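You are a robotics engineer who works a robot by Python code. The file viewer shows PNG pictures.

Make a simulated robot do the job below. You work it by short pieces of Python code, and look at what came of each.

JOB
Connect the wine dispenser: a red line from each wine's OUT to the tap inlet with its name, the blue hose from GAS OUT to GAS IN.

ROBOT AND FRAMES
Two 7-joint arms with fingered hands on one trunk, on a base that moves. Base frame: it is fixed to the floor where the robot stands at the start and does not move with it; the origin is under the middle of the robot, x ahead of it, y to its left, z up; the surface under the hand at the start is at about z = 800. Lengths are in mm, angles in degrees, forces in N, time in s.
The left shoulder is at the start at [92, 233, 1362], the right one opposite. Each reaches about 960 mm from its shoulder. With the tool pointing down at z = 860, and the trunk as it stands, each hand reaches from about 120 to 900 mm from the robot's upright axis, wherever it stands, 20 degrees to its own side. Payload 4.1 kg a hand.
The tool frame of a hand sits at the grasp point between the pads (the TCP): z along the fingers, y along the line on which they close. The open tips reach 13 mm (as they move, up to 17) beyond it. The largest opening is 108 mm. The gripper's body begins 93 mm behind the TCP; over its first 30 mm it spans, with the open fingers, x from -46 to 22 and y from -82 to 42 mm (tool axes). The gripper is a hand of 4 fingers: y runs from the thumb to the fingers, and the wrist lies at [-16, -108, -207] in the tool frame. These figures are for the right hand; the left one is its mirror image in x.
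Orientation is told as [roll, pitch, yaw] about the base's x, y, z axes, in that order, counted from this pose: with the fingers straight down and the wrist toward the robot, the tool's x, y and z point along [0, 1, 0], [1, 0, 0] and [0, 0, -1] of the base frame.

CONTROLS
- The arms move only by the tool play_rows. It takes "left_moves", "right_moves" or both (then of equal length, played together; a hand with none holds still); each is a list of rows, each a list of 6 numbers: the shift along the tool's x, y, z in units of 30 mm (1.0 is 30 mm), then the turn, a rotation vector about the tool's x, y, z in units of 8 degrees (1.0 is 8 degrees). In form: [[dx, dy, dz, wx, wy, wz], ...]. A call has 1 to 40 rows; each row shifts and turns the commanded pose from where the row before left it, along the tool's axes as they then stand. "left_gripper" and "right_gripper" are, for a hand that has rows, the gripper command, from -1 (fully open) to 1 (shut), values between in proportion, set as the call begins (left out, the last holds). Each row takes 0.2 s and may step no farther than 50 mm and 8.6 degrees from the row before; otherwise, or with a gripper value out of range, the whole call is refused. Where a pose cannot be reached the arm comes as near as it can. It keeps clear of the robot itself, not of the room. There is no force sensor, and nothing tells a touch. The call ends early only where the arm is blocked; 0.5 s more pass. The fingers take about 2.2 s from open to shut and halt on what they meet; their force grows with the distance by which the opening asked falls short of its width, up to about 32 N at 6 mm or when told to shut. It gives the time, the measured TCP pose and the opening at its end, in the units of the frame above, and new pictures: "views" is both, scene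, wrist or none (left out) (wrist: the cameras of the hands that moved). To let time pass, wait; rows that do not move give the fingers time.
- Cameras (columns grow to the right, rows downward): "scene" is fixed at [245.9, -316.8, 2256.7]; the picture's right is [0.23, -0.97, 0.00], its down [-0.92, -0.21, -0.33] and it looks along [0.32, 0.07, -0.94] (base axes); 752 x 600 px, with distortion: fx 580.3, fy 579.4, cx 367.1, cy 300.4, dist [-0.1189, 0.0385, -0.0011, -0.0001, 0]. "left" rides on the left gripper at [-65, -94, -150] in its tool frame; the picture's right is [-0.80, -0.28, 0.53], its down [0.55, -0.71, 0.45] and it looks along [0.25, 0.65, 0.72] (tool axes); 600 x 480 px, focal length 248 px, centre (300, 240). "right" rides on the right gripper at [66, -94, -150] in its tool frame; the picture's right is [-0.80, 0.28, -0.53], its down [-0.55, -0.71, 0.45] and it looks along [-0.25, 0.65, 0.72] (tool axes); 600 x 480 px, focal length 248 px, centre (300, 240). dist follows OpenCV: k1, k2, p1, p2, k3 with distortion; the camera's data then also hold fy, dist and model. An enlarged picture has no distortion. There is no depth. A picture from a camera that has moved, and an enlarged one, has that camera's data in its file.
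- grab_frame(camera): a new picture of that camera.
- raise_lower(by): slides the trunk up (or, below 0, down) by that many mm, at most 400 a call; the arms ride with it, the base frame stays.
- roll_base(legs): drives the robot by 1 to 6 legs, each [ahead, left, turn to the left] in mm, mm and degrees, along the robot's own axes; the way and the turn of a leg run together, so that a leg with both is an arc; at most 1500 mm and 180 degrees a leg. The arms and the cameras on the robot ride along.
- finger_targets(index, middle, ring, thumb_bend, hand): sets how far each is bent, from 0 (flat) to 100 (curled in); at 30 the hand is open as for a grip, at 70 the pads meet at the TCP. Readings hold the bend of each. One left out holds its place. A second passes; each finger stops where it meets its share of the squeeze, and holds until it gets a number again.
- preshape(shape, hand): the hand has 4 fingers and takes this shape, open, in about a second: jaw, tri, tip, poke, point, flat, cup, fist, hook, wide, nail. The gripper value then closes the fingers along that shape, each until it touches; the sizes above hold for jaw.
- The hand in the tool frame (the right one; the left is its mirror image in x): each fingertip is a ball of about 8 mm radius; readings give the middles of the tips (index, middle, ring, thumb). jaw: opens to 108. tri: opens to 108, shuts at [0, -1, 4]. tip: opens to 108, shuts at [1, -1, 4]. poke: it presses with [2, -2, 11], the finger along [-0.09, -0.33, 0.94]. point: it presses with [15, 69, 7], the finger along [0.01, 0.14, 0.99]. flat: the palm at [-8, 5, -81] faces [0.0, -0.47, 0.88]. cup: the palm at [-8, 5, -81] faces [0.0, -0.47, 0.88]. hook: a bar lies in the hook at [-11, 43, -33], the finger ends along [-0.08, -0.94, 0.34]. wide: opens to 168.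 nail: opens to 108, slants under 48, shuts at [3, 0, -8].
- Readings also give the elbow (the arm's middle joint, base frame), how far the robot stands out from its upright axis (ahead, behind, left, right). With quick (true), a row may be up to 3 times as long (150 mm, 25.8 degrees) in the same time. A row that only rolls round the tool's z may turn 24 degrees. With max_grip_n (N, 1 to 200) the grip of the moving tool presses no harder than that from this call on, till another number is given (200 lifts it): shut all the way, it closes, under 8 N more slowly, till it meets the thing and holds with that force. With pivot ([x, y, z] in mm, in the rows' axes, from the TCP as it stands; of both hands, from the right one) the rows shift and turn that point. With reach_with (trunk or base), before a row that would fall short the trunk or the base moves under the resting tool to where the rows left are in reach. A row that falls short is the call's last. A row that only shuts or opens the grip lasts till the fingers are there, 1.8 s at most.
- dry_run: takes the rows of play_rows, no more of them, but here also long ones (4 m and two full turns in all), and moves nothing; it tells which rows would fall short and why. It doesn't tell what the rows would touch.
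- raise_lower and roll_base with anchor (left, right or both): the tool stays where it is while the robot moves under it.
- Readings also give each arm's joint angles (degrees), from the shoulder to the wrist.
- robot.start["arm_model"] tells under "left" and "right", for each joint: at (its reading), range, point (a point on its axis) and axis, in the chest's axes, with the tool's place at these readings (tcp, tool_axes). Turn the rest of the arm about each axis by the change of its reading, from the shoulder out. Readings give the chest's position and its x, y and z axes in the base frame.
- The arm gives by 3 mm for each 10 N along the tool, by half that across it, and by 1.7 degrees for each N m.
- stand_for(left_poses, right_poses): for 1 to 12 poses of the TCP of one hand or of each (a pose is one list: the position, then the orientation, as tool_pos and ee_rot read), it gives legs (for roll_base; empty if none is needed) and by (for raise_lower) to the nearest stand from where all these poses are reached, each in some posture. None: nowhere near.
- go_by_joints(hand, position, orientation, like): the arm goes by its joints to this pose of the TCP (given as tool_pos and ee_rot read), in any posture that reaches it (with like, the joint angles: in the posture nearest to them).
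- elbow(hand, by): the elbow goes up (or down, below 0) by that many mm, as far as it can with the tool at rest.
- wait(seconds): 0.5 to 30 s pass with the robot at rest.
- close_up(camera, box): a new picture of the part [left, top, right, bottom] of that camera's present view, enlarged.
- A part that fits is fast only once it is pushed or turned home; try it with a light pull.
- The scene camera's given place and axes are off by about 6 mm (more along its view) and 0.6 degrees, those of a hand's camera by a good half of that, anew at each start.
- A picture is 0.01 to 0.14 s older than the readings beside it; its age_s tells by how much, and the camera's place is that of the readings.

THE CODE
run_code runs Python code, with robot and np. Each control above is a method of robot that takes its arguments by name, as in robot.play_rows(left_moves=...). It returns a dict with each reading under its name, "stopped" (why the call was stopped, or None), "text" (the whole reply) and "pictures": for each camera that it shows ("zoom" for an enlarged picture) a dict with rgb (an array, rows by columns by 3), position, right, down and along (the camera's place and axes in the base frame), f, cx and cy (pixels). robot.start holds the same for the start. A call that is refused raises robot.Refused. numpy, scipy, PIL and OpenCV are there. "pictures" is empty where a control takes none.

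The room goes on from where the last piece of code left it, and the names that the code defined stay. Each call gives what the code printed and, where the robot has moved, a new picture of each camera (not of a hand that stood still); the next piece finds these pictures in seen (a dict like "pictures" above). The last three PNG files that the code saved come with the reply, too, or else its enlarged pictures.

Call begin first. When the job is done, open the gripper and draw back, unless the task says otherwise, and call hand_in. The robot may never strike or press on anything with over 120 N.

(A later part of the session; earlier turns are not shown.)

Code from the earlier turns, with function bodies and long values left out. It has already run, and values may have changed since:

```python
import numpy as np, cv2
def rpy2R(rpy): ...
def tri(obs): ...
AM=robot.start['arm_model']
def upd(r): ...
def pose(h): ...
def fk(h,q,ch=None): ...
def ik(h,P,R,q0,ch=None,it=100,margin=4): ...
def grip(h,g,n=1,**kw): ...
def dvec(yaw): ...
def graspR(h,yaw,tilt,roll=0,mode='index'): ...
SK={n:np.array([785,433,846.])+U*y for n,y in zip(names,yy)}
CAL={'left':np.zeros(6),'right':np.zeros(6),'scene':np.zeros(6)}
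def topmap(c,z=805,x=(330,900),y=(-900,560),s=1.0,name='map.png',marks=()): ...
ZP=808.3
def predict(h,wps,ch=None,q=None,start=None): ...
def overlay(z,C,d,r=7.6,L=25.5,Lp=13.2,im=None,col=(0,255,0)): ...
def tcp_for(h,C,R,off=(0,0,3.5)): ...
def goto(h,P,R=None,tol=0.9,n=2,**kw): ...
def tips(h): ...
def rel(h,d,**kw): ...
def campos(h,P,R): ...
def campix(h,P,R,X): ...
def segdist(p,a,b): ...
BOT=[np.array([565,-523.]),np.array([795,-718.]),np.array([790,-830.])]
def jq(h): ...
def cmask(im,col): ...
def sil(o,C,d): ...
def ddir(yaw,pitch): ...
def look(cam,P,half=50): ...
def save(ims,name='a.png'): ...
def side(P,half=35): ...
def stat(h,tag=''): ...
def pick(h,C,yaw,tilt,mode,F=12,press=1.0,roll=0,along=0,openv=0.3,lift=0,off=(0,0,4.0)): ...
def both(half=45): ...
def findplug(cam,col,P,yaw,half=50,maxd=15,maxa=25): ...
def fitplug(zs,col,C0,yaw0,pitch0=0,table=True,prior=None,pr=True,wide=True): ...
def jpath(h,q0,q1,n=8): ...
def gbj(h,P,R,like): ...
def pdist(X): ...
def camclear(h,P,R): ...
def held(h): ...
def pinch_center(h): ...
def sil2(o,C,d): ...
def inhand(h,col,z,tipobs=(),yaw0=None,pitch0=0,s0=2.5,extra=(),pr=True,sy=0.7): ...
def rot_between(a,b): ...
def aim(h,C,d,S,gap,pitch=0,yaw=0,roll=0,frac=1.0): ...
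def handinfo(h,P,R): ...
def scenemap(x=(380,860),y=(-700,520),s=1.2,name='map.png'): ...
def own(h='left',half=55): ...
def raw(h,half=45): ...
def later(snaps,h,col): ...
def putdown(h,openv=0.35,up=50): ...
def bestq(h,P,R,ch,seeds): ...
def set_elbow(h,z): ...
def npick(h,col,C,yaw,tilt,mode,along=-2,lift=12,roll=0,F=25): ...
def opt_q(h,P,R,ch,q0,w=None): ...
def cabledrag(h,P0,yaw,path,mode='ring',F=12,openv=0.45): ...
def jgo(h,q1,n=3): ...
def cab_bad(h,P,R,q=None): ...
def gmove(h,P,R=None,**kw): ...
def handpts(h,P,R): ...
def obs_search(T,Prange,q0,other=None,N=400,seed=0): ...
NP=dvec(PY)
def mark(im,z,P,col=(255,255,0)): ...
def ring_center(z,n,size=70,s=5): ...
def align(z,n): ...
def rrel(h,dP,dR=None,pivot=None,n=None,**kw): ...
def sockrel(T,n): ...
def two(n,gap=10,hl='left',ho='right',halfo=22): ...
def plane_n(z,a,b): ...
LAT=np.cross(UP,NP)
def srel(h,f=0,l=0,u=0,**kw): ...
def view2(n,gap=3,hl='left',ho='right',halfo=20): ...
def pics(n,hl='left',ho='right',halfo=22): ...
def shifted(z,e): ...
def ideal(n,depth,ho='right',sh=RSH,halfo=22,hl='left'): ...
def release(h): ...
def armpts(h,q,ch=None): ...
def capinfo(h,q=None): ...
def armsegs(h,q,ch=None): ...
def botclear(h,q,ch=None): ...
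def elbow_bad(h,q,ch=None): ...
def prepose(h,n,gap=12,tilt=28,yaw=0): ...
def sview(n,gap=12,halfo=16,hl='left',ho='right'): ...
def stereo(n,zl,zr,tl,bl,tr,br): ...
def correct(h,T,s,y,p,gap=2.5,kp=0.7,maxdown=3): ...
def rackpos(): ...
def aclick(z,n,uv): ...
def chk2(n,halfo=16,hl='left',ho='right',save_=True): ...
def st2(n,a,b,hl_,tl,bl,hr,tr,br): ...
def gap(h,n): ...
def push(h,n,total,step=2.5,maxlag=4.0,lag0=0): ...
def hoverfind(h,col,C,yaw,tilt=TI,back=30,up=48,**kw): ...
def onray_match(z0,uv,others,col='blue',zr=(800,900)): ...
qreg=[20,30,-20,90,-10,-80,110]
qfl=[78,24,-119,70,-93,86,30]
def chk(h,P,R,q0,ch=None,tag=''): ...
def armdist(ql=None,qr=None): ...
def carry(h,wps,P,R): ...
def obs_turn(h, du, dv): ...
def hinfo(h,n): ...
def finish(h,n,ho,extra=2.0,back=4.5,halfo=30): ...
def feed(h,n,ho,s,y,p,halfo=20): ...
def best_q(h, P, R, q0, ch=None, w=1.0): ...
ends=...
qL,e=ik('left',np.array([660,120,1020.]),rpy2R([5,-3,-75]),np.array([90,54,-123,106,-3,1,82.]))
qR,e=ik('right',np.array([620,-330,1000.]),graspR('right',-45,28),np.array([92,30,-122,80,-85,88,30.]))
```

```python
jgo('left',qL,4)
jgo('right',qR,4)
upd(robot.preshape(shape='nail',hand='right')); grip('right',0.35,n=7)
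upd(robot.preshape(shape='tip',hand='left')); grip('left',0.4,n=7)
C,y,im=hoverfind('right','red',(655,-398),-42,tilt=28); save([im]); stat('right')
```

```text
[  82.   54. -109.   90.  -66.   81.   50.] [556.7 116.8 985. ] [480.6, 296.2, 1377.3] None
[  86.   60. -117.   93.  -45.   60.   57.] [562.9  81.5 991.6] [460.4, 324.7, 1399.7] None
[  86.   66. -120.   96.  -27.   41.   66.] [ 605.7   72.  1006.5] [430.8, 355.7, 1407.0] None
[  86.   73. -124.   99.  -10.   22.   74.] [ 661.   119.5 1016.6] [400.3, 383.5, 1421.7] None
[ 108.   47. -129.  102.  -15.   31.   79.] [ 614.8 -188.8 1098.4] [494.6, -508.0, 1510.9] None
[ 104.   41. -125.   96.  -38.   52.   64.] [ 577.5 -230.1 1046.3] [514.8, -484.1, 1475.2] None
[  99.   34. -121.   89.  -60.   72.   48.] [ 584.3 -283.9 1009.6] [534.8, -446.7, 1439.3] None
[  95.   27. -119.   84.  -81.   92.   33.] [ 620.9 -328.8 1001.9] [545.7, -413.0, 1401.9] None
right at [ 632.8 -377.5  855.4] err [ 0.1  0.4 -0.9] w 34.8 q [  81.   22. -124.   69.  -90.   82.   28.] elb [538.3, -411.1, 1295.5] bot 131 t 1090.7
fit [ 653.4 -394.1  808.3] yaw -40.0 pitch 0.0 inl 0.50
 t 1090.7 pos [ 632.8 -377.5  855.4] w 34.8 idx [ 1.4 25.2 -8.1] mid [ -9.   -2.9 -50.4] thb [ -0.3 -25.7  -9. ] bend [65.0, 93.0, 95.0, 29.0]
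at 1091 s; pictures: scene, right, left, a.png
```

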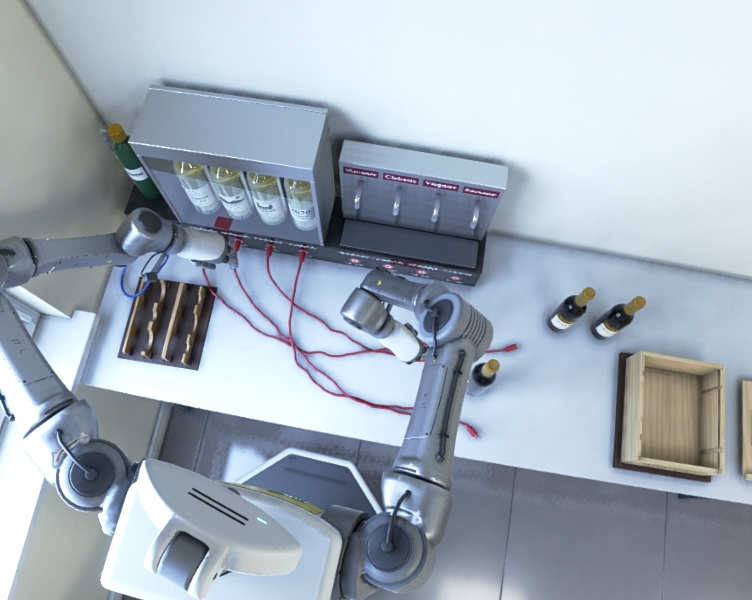

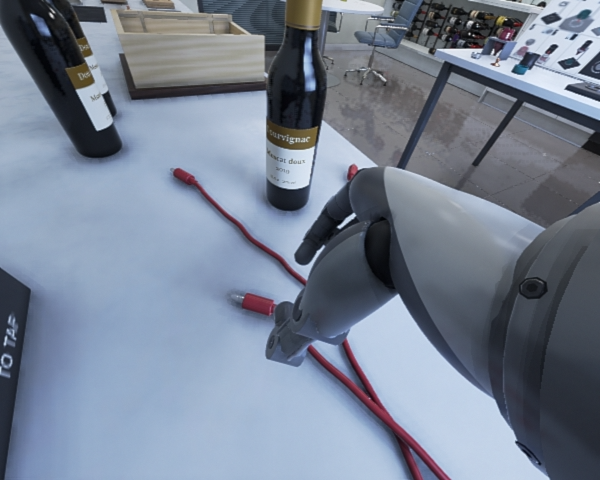

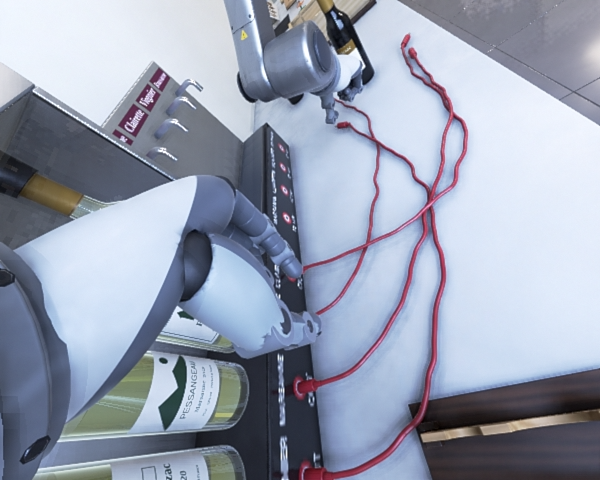

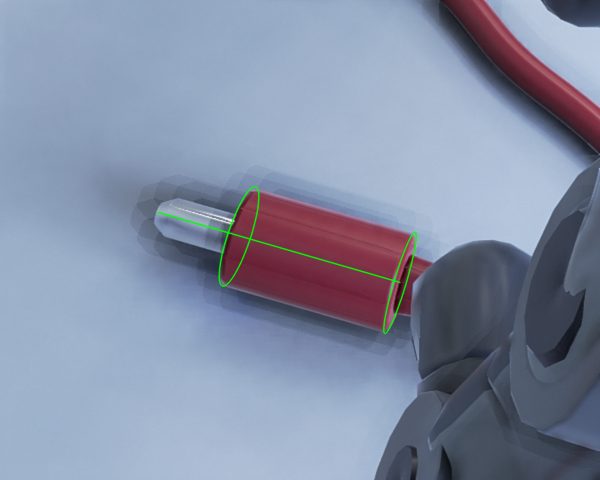

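```python
RoL=rpy2R([9,4,-80])
gmove('left',(700,30,960),RoL); gmove('left',(730,-30,915),RoL); print(armdist(),capinfo('left'))
zr=look('right',C,50); zl=look('left',C,30); zs=look('scene',C,30)
for zs_ in ([zr],[zl],[zr,zl]):
    Cc,yy,_=fitplug(zs_,'red',C,y)
print(CAL)
z2=look('left',SK['Vtap']-NP*8,60)
save([overlay(zl,C,dvec(y)),z2['rgb']])
```

```text
left at [697.   30.2 959.7] err [-3.   0.2 -0.3] w 31.7 q [  88.   54. -128.   93.   -9.   12.   76.] elb [480.6, 296.0, 1399.4] bot 537 t 1092.7
left at [731.4 -29.5 916.3] err [1.4 0.5 1.3] w 31.7 q [  84.   43. -127.   82.   -5.   12.   77.] elb [517.1, 239.1, 1357.1] bot 488 t 1094.9
243.18873864630305 (array([ 666.9,  145.1, 1072. ]), np.float64(90.46519987399577))
fit [ 652.4 -395.2  808.3] yaw -40.6 pitch 0.0 inl 0.63
fit [ 653.2 -396.6  808.3] yaw -41.4 pitch 0.0 inl 0.73
fit [ 652.3 -395.3  808.3] yaw -40.2 pitch 0.0 inl 0.50
{'left': array([ 2.5, -1.1, -1.5, -0.3, -0. , -0.2]), 'right': array([ 4.2,  3.1, -1.4,  0. , -0.4, -0. ]), 'scene': array([ 0. ,  1.5, -9.1,  0.5, -0.4, -0. ])}
at 1095 s; pictures: scene, left, a.png
```

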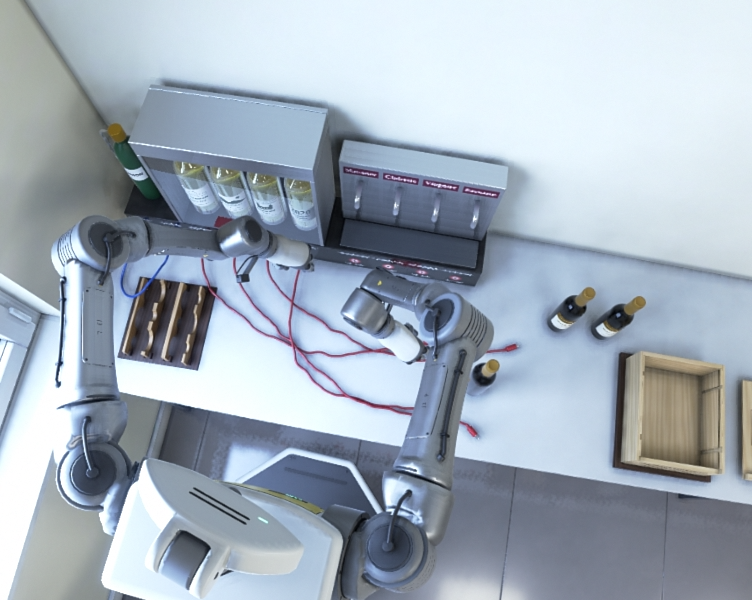

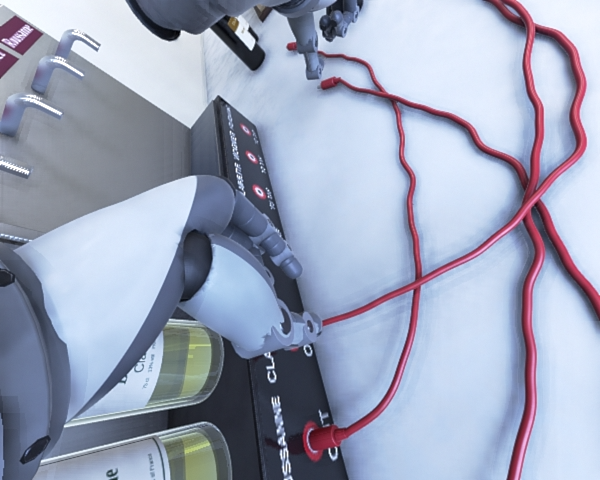

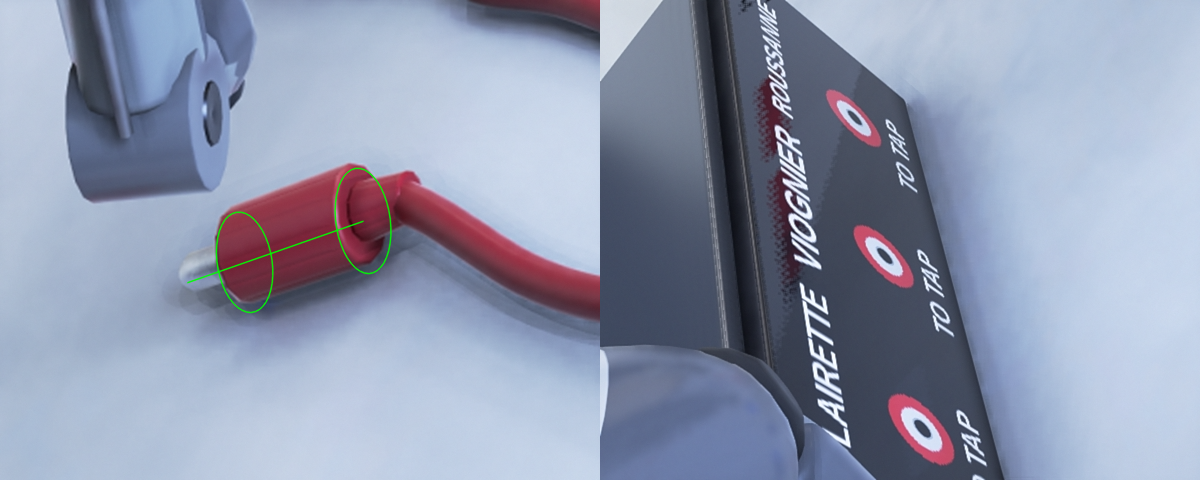

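```python
C=np.array([652.7,-395.5,ZP]); y=-40.5
npick('right','red',C,y,27,'index',along=-3.5)
snaps=[raw('right')]
P,R=prepose('right','Vtap',14,28,3.0); P=P-LAT*1.0
wps=[((665,-385,850),graspR('right',-35,28)),(P+[-14,0,10],R)]
predict('right',wps)
carry('right',wps,P,R)
a,b=chk2('Vtap',halfo=19,hl='right',ho='left')
A=[];_=later(snaps,'right','red'); hinfo('right','Vtap'); print(armdist())
```

```text
right at [ 652.9 -394.1  836.5] err [0.6 1.1 0.5] w 34.8 q [  79.   23. -124.   64.  -92.   80.   22.] elb [536.4, -419.8, 1284.4] bot 121 t 1095.8
right at [ 651.  -396.2  808.1] err [-1.3 -1.   1.1] ang 0.3 w 34.8 q [  76.   20. -125.   59.  -92.   79.   21.] elb [525.8, -409.5, 1256.0] t 1097.9
closed t 1101.1 pos [ 650.7 -394.8  799.4] w 12.9 idx [ 2.9 12.6 -8.2] mid [ -8.9  -3.9 -62. ] thb [  0.4 -13.4 -10. ] bend [73.0, 100.0, 100.0, 30.0]
held 25.8
  pred [ 665. -385.  850.] e 0.000 q [  81.   22. -125.   65.  -94.   80.   20.] elb [ 541. -407. 1291.] wr [ 636. -232. 1025.]
  pred [ 768.8 -343.5  845. ] e 0.000 q [  84.   18. -130.   62. -112.   63.   -1.] elb [ 544. -381. 1302.] wr [ 652. -241. 1020.]
right at [ 666.5 -383.   850.1] err [1.5 2.  0.1] w 10.8 q [  81.   22. -125.   66.  -94.   80.   21.] elb [540.5, -411.1, 1291.4] bot 141 t 1104.2
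held 25.8
right at [ 767.9 -344.1  844.8] err [-0.9 -0.6 -0.2] w 10.1 q [  83.   20. -126.   64. -115.   66.   -0.] elb [540.8, -395.5, 1300.6] bot 232 t 1106.4
held 24.3
right at [ 783.4 -343.2  833.9] err [ 0.6  0.3 -1.1] ang 0.4 w 10.7 q [  81.   19. -126.   59. -114.   64.   -5.] elb [539.4, -390.0, 1284.6] t 1108.2
held 25.8 t 1103.3 inhand cost 2.8 yaw -41.3 pitch -5.5 C_tool [ 4.7 -1.2 -4.4] reltilt 32.4 relyaw 0.5 pinch s -4.3 tip [ 672.2 -411.9  814.9]
held 25.8 t 1104.2 inhand cost 3.5 yaw -34.6 pitch -2.6 C_tool [ 4.8 -1.  -6.7] reltilt 30.7 relyaw -0.4 pinch s -3.2 tip [ 689.3 -397.6  857.1]
held 24.3 t 1106.4 inhand cost 4.6 yaw 4.3 pitch -1.6 C_tool [ 4.8 -1.  -1.6] reltilt 29.9 relyaw -1.4 pinch s -5.8 tip [ 797.2 -340.9  847.7]
gap 39.0 cam 51.4 tilt 27.7 yaw 0.7 cap 38 held 26.6
239.09008166021232
at 1108 s; pictures: scene, right, a.png
```

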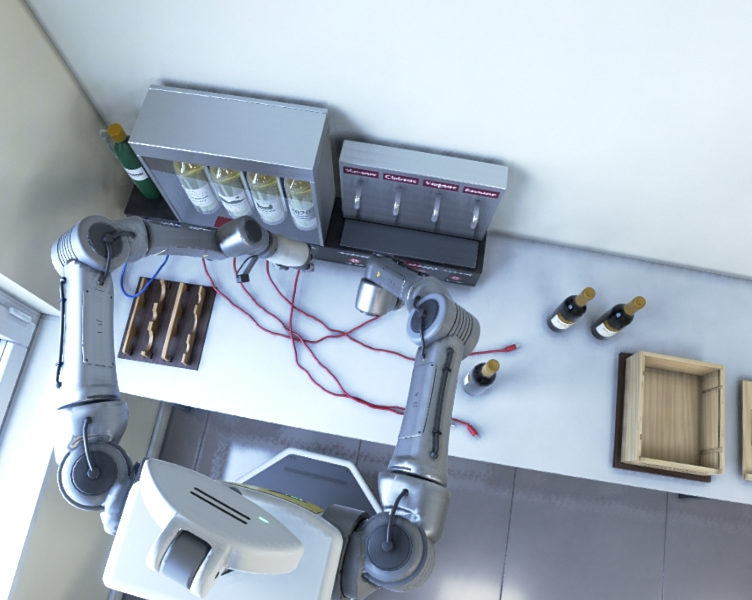

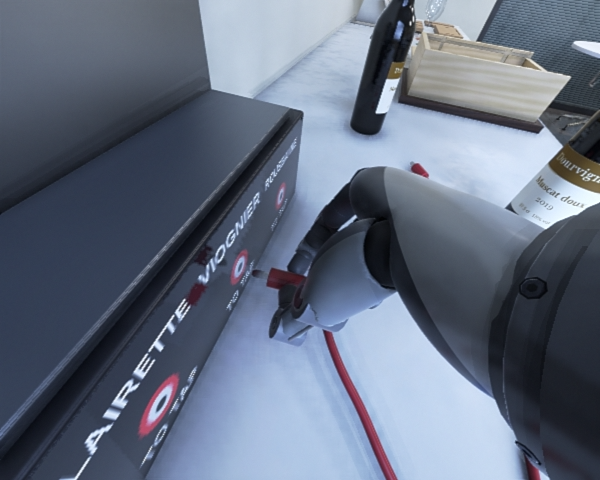

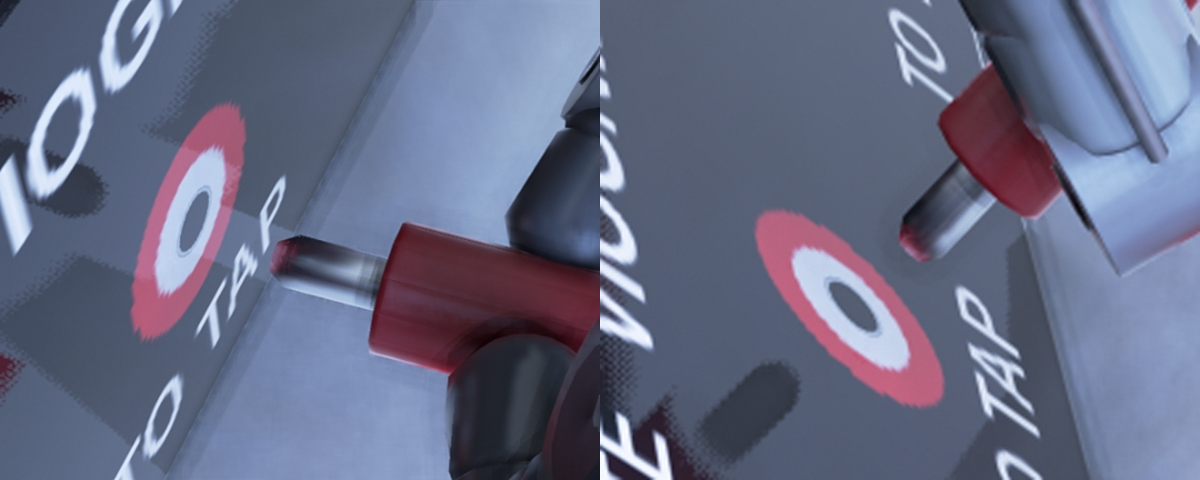

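```python
T,s,y,p=st2('Vtap',a,b,(195,221),(273,259),(600,332),(253,306),(310,247),(510,58))
correct('right',T,s,y*0.6,p,gap=2.5,maxdown=2.5)
a,b=chk2('Vtap',halfo=19,hl='right',ho='left'); hinfo('right','Vtap')
```

```text
tip gap,left,up [10.7  2.2  1.4] [0.2, 0.2] yaw 11.2 pitch 8.2
gap 31.5 cam 28.9 tilt 25.1 yaw -4.1 cap 15 held 23.5
at 1109 s; pictures: scene, right, a.png
```

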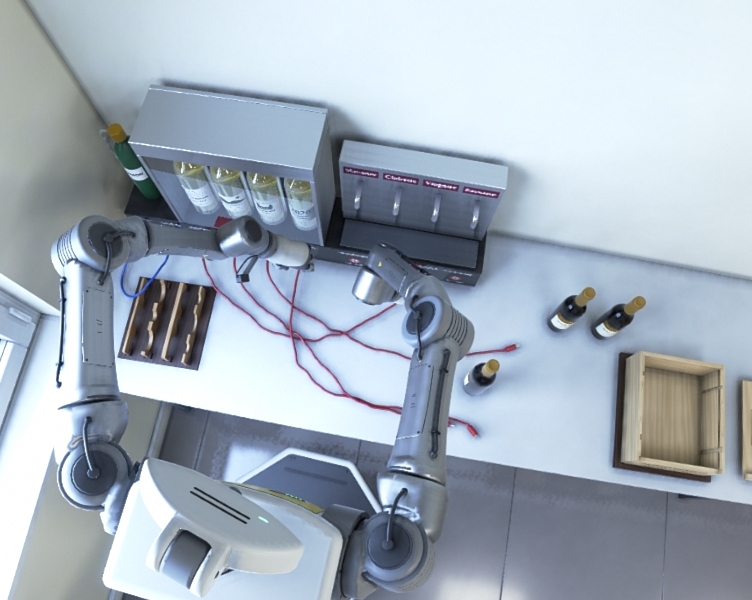

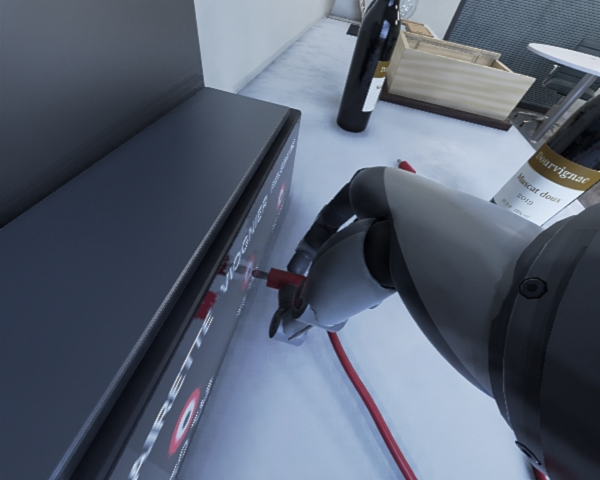

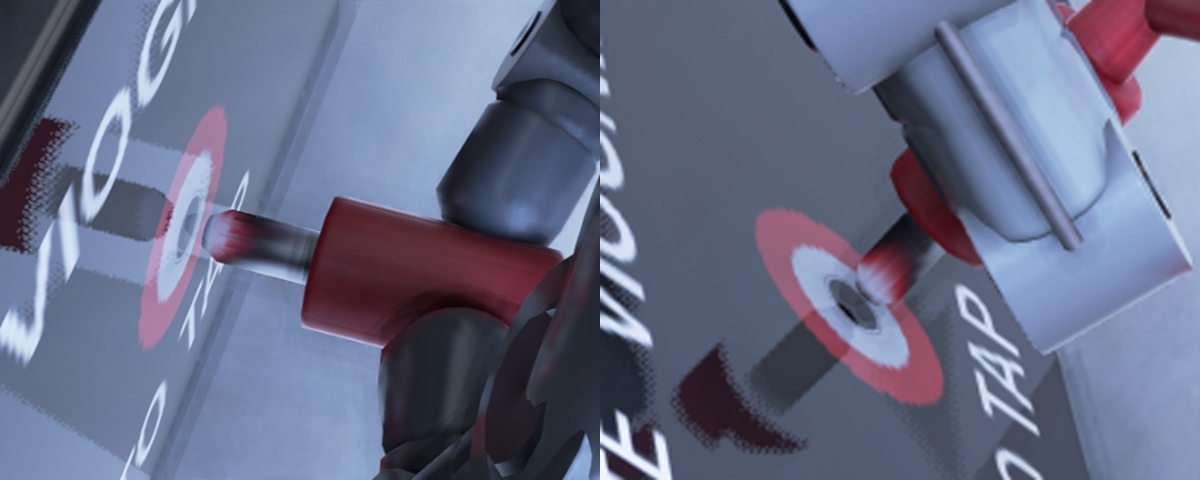

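```python
T,s,y,p=st2('Vtap',a,b,(190,225),(206,233),(600,320),(253,305),(272,290),(545,15))
zs=look('scene',(900,-250,1080),120); zl=look('left',(900,-250,1080),120)
save([cv2.resize(zs['rgb'],(752,600))[:600],cv2.resize(zl['rgb'],(750,600))]); print(zs['rgb'].shape, capinfo('right'))
```

```text
tip gap,left,up [ 2.3 -0.2 -0.6] [0.5, 0.5] yaw 4.6 pitch 2.6
(599, 752, 3) (array([ 778.4, -248. , 1072.7]), np.float64(14.504125099946258))
at 1109 s; pictures: a.png
```

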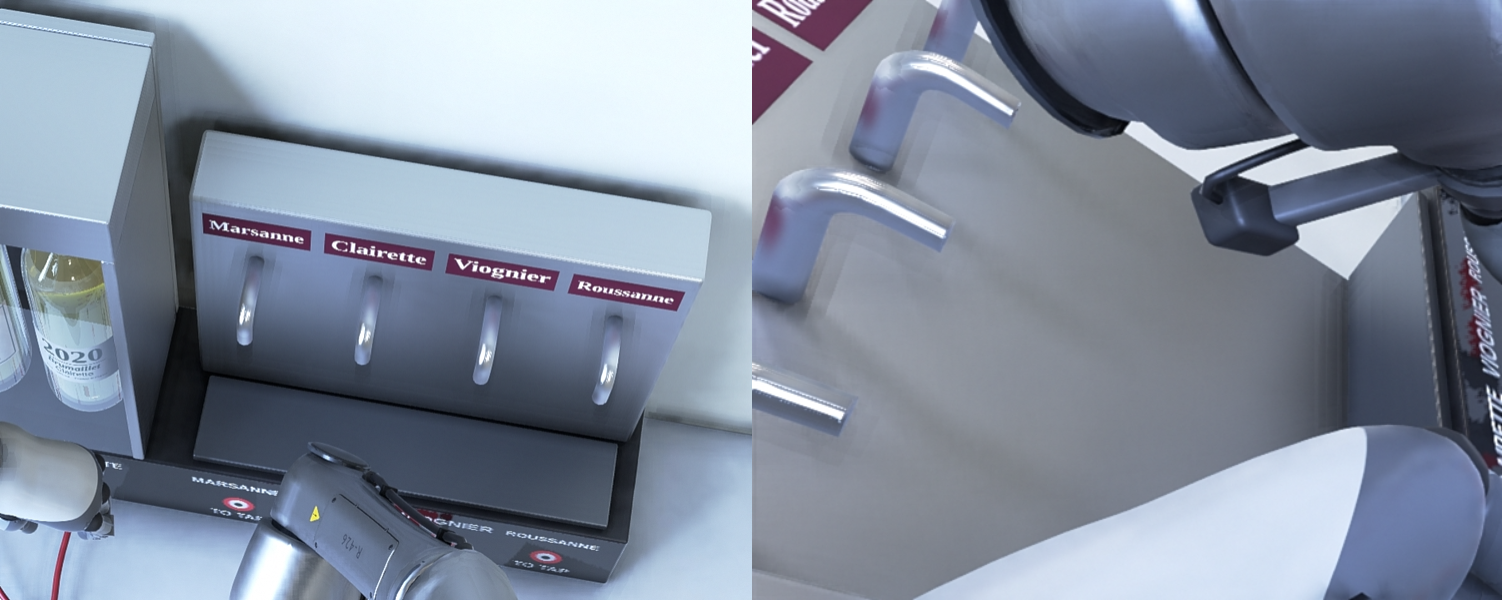

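```python
print(tri([(zs,(365,362)),(zl,((945-752)*0.8,235*0.8))]),tri([(zs,(482,382)),(zl,((945-752)*0.8,235*0.8))]))
feed('right','Vtap','left',s,y,p)
```

```text
(array([ 858.2, -251.8, 1069.9]), [2.6, 2.6]) (array([ 887.9, -325.9, 1063.3]), [27.8, 27.8])
gap 25.0 cam 22.4 tilt 25.1 yaw -4.1 cap 9 held 25.4
at 1110 s; pictures: scene, right, a.png
```

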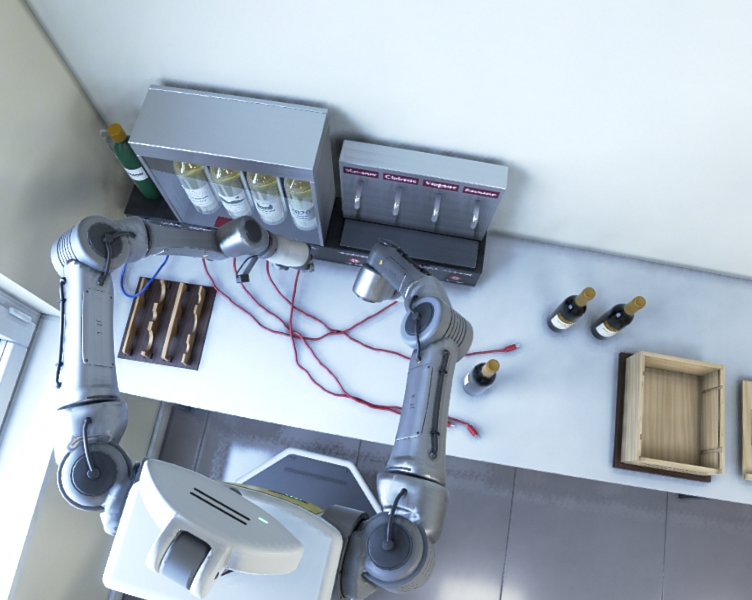

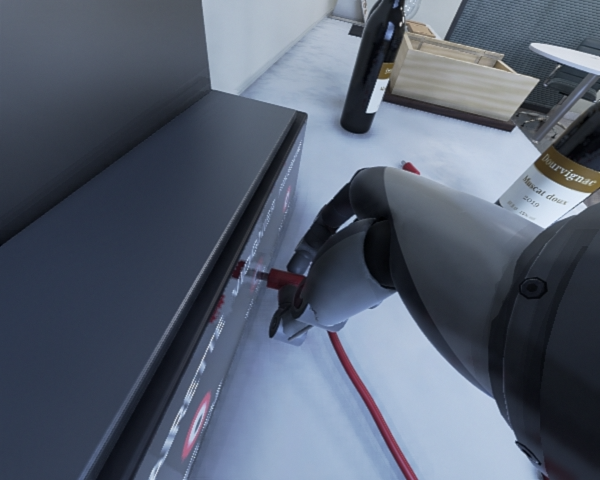

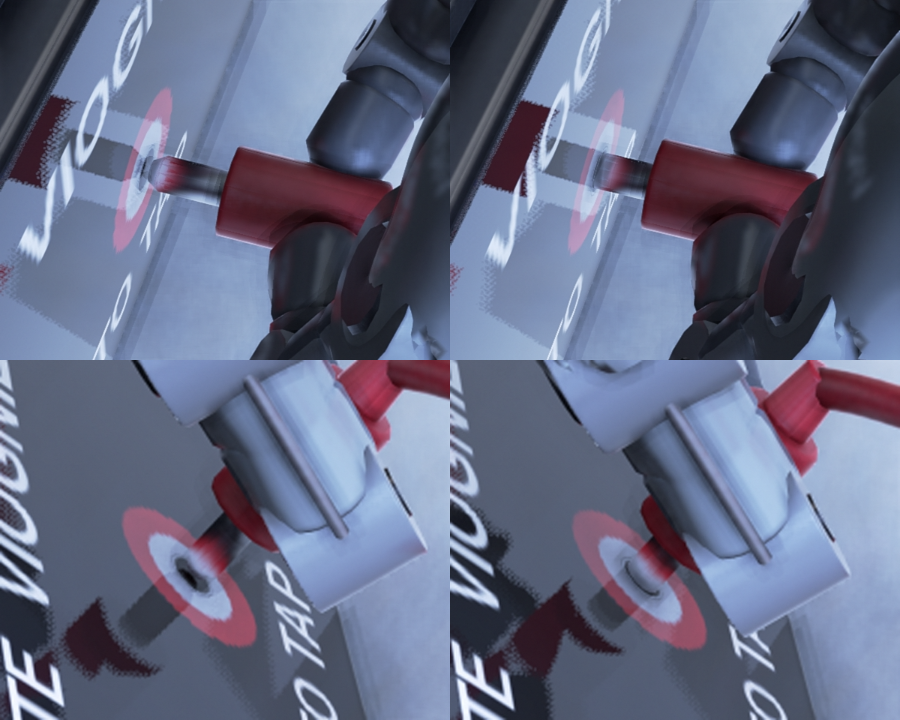

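```python
def home(h,n,ho,l,u,tot=14):
    srel(h,0.5,l,u); hinfo(h,n); A=[pics(n,hl=h,ho=ho,halfo=20)]
    lag=push(h,n,tot,step=2.5,maxlag=4.8)
    A.append(pics(n,hl=h,ho=ho,halfo=20)); hinfo(h,n)
    save(A)
home('right','Vtap','left',1.5,1.0)
```

```text
gap 22.8 cam 20.5 tilt 25.2 yaw -4.1 cap 8 held 23.5
push (gap,lag) [(22.0, 1.8), (20.9, 3.1), (19.7, 4.4), (17.6, 4.8)] held 24.3
gap 17.6 cam 15.0 tilt 25.1 yaw -4.1 cap 2 held 24.3
at 1114 s; pictures: scene, right, a.png
```

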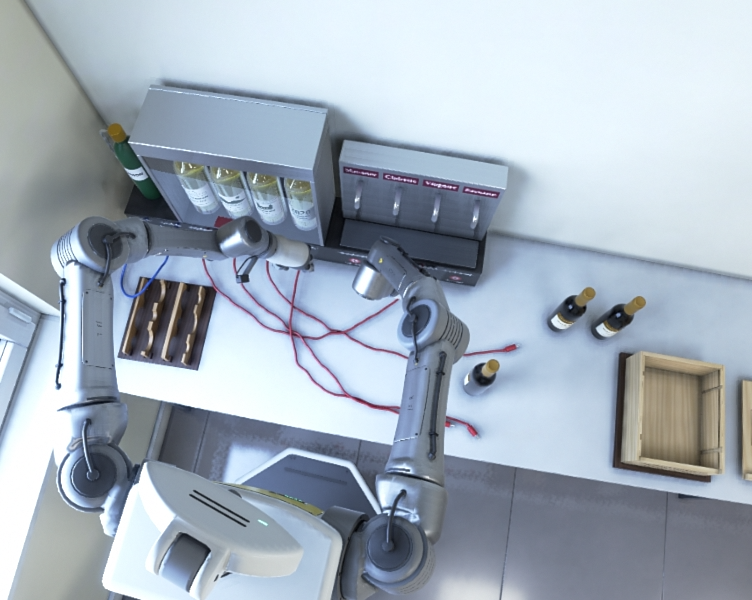

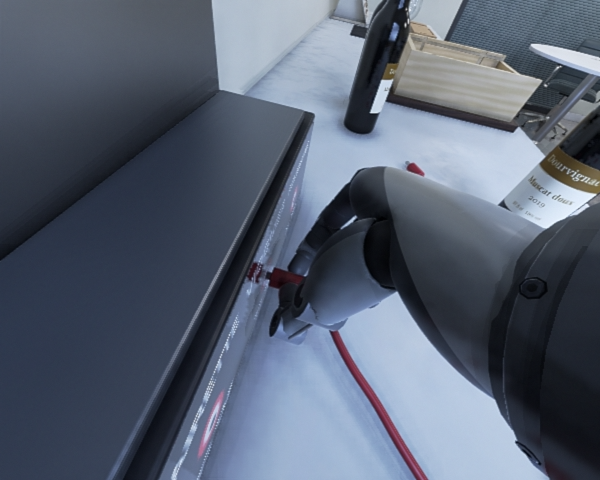

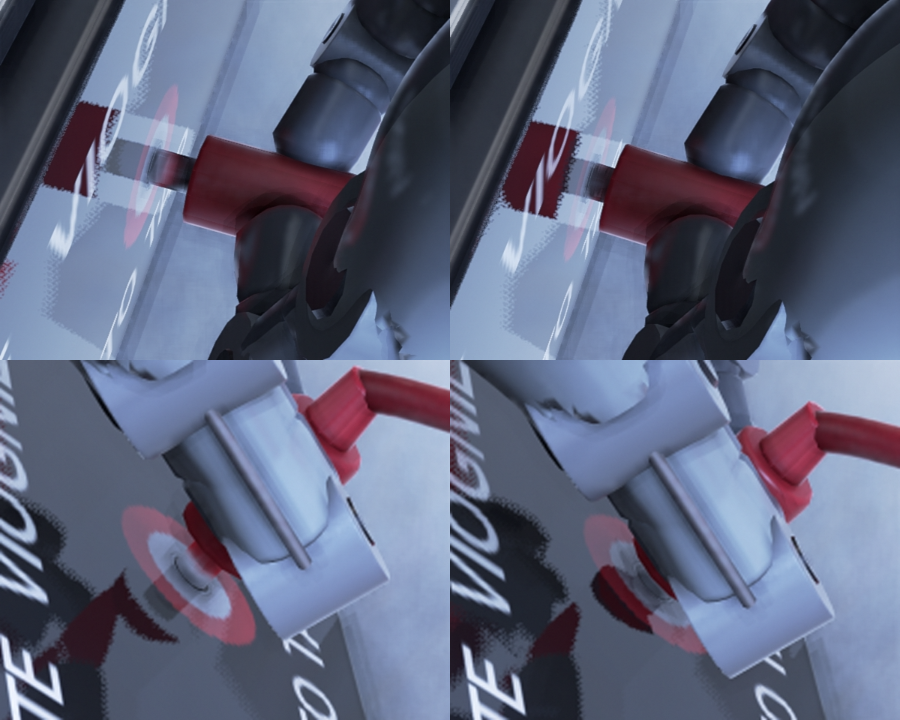

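```python
for i in range(4):
    srel('right',1.5); g=gap('right','Vtap'); print(g,held('right'))
    if g<14.6: break
save([pics('Vtap',hl='right',ho='left',halfo=20)]); hinfo('right','Vtap')
```

```text
15.081270164039463 24.299999999999997
14.981363682563277 24.299999999999997
14.677320471370273 22.4
14.46885997488957 25.299999999999997
gap 14.5 cam 11.7 tilt 25.0 yaw -4.0 cap -1 held 25.3
at 1117 s; pictures: scene, right, a.png
```

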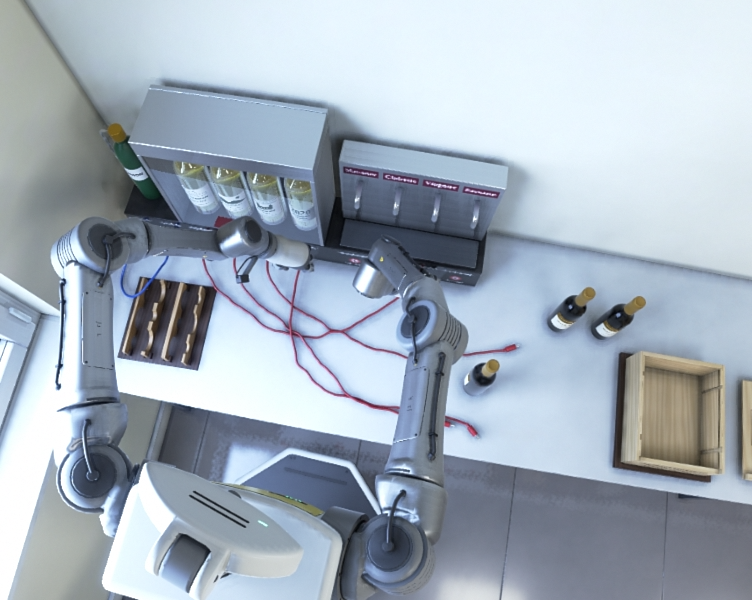

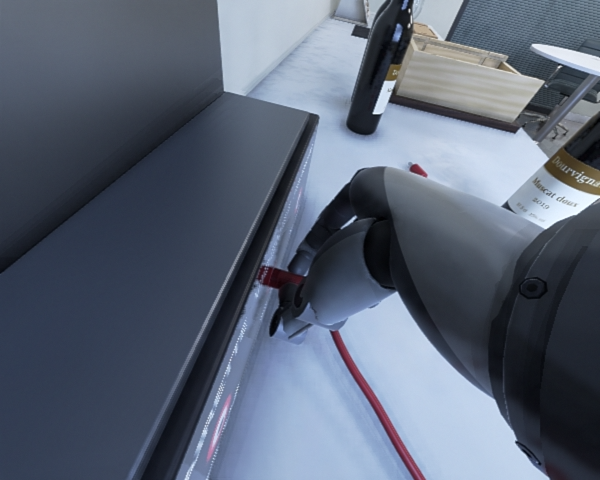

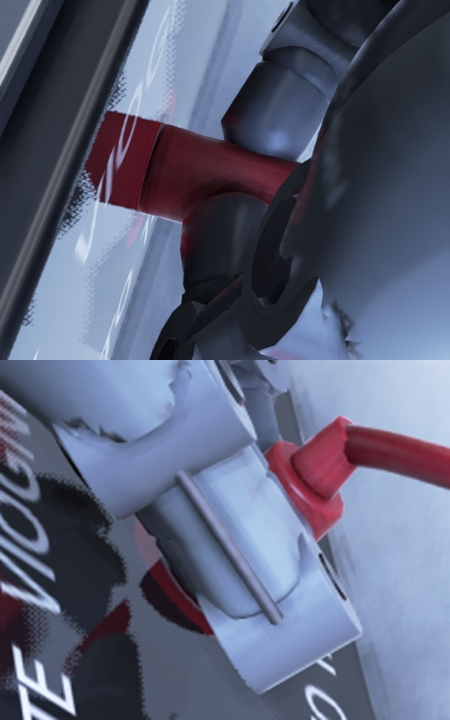

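```python
finish('right','Vtap','left',extra=0.0,back=6.5)
def handbot(h,P,R):
    sx=-1 if h=='left' else 1
    L=handpts(h,np.array(P,float),R)+[(np.array(P)+R@np.array([sx*x,y_,z_]),r) for x,y_,z_,r in [(5,35,-8,10),(6,52,-25,12),(9,40,-68,14),(-28,35,-68,14),(-35,25,-25,12),(-15,35,-25,12),(0,-35,-8,14),(-30,0,-100,25)]]
    return min(np.hypot(*(p[:2]-b))-r-(38 if p[2]<990 else 18) for p,r in L for b in BOT if p[2]-r<1050)
Cr=np.array([684,-612,ZP]); Rr=graspR('right',-62,28)
for P in [(740,-450,900),(720,-520,890),(705,-580,870),Cr-dvec(-62)*30+[0,0,48],Cr-dvec(-62)*22+[0,0,48],Cr+[0,0,-6]]:
    print(np.round(P),round(handbot('right',P,Rr)))
predict('right',[((740,-450,900),graspR('right',-30,28)),((720,-520,890),Rr),(Cr-dvec(-62)*28+[0,0,48],Rr),(Cr+[0,0,-6],Rr)])
q=jq('right')
for P,R_ in [((740,-450,900),graspR('right',-30,28)),((720,-520,890),Rr),(Cr-dvec(-62)*28+[0,0,48],Rr),(Cr+[0,0,-6],Rr)]:
    q,e=ik('right',np.array(P,float),R_,q); print(round(botclear('right',q)),round(capinfo('right',q)[1]),capinfo('right',q)[0].round())
```

```text
gap 14.5 cam 11.7 tilt 25.0 yaw -4.0 cap -2 held 25.3
15.30702572757671
[ 740 -450  900] 87
[ 720 -520  890] 52
[ 705 -580  870] 30
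[ 670. -586.  856.] -4
[ 674. -593.  856.] 2
[ 684. -612.  802.] 19
  pred [ 740. -450.  900.] e 0.000 q [  83.   30. -122.   62.  -99.   79.    5.] elb [ 539. -455. 1323.] wr [ 698. -301. 1075.]
  pred [ 720. -520.  890.] e 0.000 q [  76.   31. -118.   41.  -85.   89.    8.] elb [ 527. -472. 1276.] wr [ 763. -371. 1065.]
  pred [ 670.9 -587.3  856.3] e 0.000 q [  73.   39. -120.   51.  -88.   82.   12.] elb [ 508. -528. 1276.] wr [ 714. -438. 1031.]
  pred [ 684.  -612.   802.3] e 0.000 q [  65.   32. -119.   33.  -88.   79.    2.] elb [ 498. -503. 1214.] wr [ 727. -463.  977.]
158 9 [ 786. -343. 1120.]
122 -32 [ 820. -452. 1107.]
85 16 [ 776. -518. 1069.]
101 15 [ 776. -546. 1026.]
at 1123 s; pictures: scene, right, a.png
```

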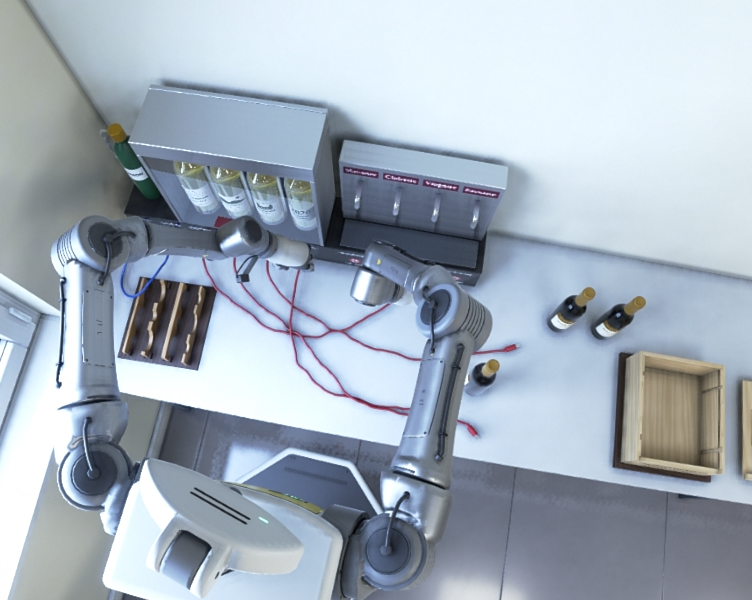

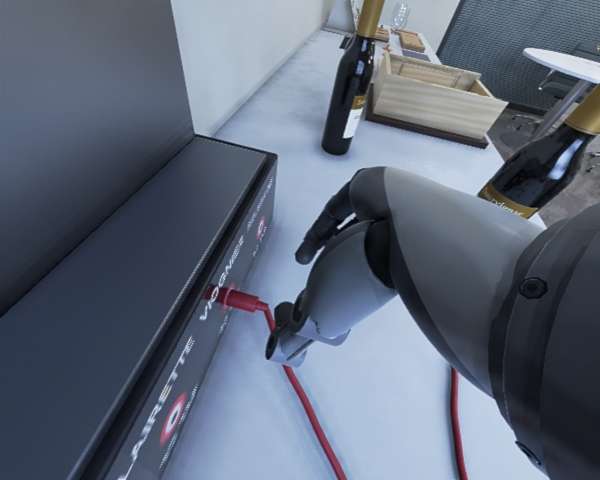

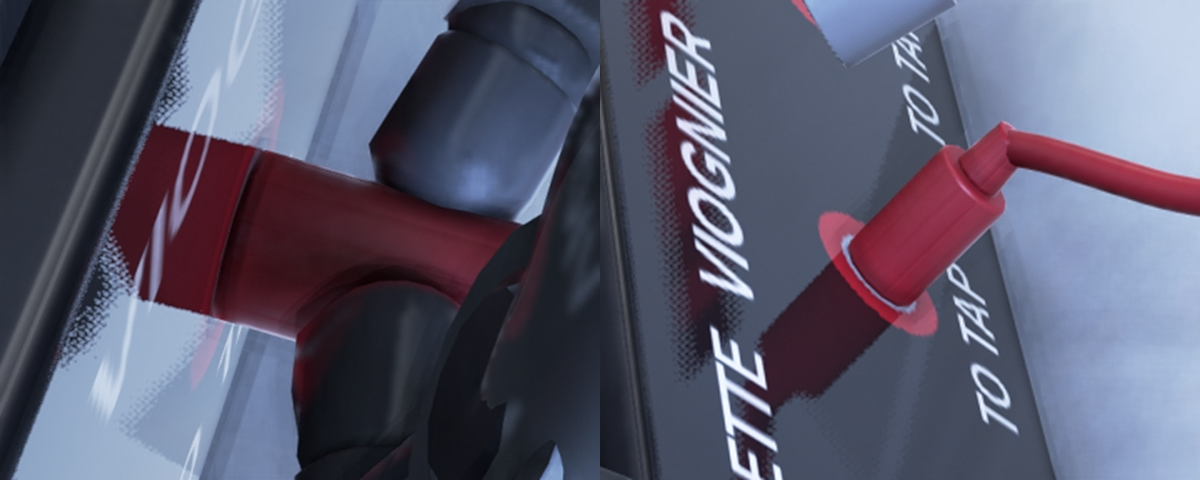

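```python
gmove('left',(700,30,960),RoL)
gmove('right',(680,-350,920),graspR('right',-45,15))
gmove('right',(600,-365,890),graspR('right',-85,0)); print(handbot('right',*pose('right')))
upd(robot.preshape(shape='tip',hand='right')); grip('right',0.45,n=7)
zr=look('right',(600,-380,804),110); zl=look('left',(600,-380,804),110)
m1=topmap(zr,804.2,x=(520,720),y=(-500,-240),s=2.6,name=None); m2=topmap(zl,804.2,x=(520,720),y=(-500,-240),s=2.6,name=None); save([m1,m2])
```

```text
left at [698.6  29.7 958.9] err [-1.4 -0.3 -1.1] w 31.7 q [  88.   54. -129.   93.   -8.   12.   76.] elb [482.6, 295.7, 1398.7] bot 537 t 1124.8
right at [ 680.9 -351.2  918.8] err [ 0.9 -1.2 -1.2] w 36.8 q [  84.   27. -113.   62.  -83.   90.    9.] elb [538.7, -434.9, 1321.8] bot 174 t 1127.9
right at [ 598.6 -367.7  888.9] err [-1.4 -2.7 -1.1] w 36.8 q [  71.   41. -103.   66.  -64.   85.   27.] elb [502.3, -537.8, 1278.2] bot 126 t 1131.0
91.23355725415266
at 1135 s; pictures: scene, right, left, a.png
```

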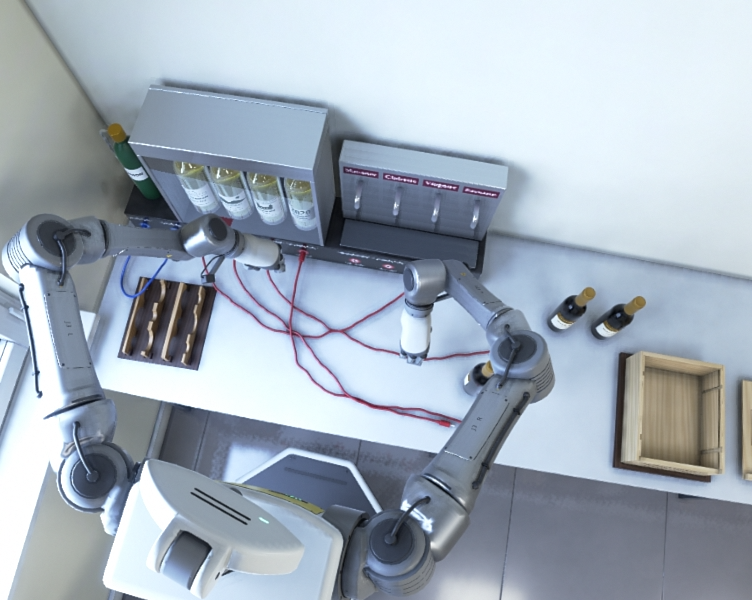

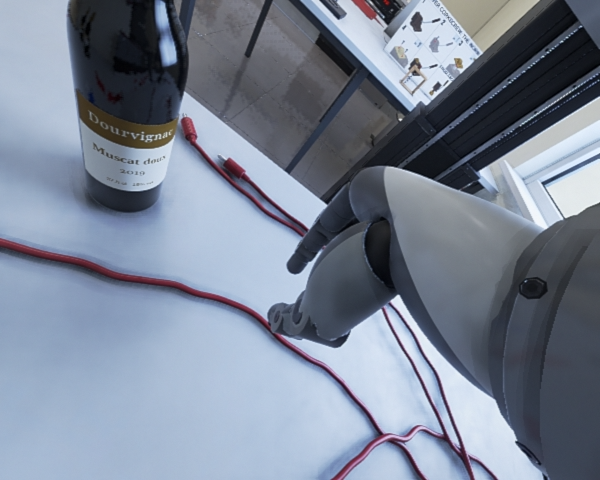

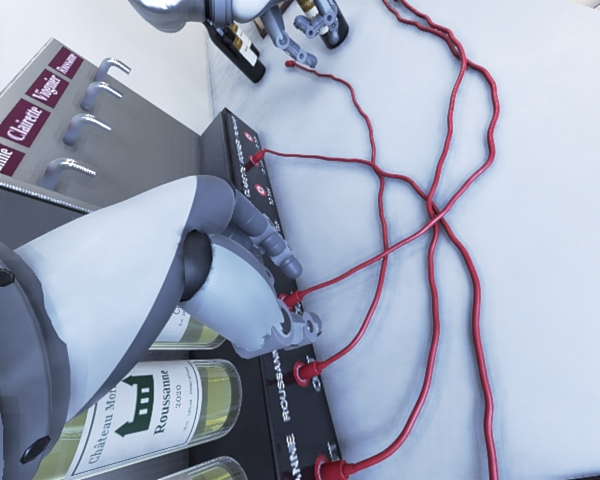

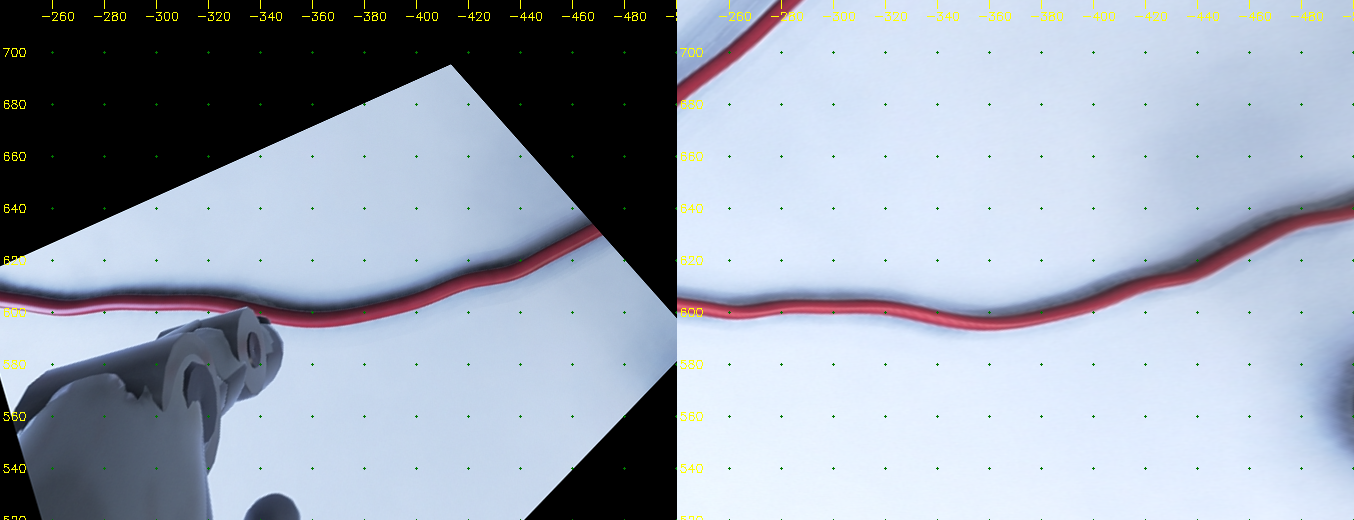

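```python
set_elbow('right',1330)
Rc=graspR('right',-78,0)
q=jq('right')
for P in [(600,-388,860),(600,-388,812),(625,-280,830),(640,-225,880)]:
    q,e=ik('right',np.array(P,float),Rc,q); print(P,round(botclear('right',q)),q.round(),round(handbot('right',P,Rc)),round(capinfo('right',q)[1]),round(armdist(None,q)))
```

```text
elbow [525.6, -501.8, 1331.5] [  83.   37. -127.   68.  -44.   73.   19.]
(600, -388, 860) 108 [  80.   35. -129.   64.  -48.   74.   12.] 66 43 386
(600, -388, 812) 107 [  75.   31. -129.   56.  -47.   73.    9.] 66 46 376
(625, -280, 830) 178 [  76.   19. -127.   46.  -43.   79.   13.] 175 12 276
(640, -225, 880) 230 [  81.   16. -125.   45.  -41.   84.   16.] 231 -9 236
at 1136 s; pictures: scene
```

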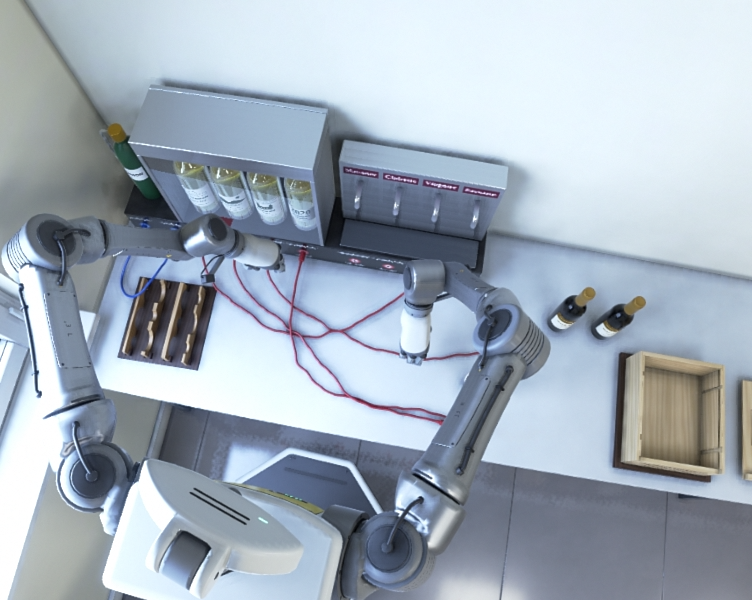

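```python
P0=np.array([600,-388.])
gmove('right',np.r_[P0,850],Rc); goto('right',np.r_[P0,822],Rc,step=12)
im0=look('right',np.r_[P0,804],60)['rgb']
rel('right',[0,0,812.3-pose('right')[0][2]],n=2); grip('right',1.0,n=9,max_grip_n=12); print('held',held('right'))
gmove('right',(612,-290,830),Rc,step=15); gmove('right',(612,-195,880),Rc,step=15); print('held',held('right'))
im1=look('right',(650,-420,804),150)['rgb']
save([im0,im1])
```

```text
right at [ 601.5 -386.9  850.4] err [1.5 1.1 0.4] w 29.2 q [  78.   36. -125.   64.  -52.   75.   14.] elb [523.3, -504.3, 1296.7] bot 111 t 1137.1
right at [ 600.1 -387.6  822. ] err [0.1 0.4 0. ] ang 0.4 w 29.2 q [  75.   34. -125.   59.  -52.   75.   12.] elb [519.4, -494.1, 1267.9] t 1139.0
held 8.5
right at [ 613.  -289.2  831.4] err [1.  0.8 1.4] w 0.0 q [  76.   24. -122.   53.  -49.   78.   17.] elb [530.5, -429.3, 1259.8] bot 167 t 1144.7
right at [ 612.  -195.5  879.7] err [ 0.  -0.5 -0.3] w 0.0 q [  81.   17. -118.   53.  -47.   82.   25.] elb [541.3, -370.9, 1278.6] bot 233 t 1147.3
held 11.799999999999999
at 1147 s; pictures: scene, right, a.png
```

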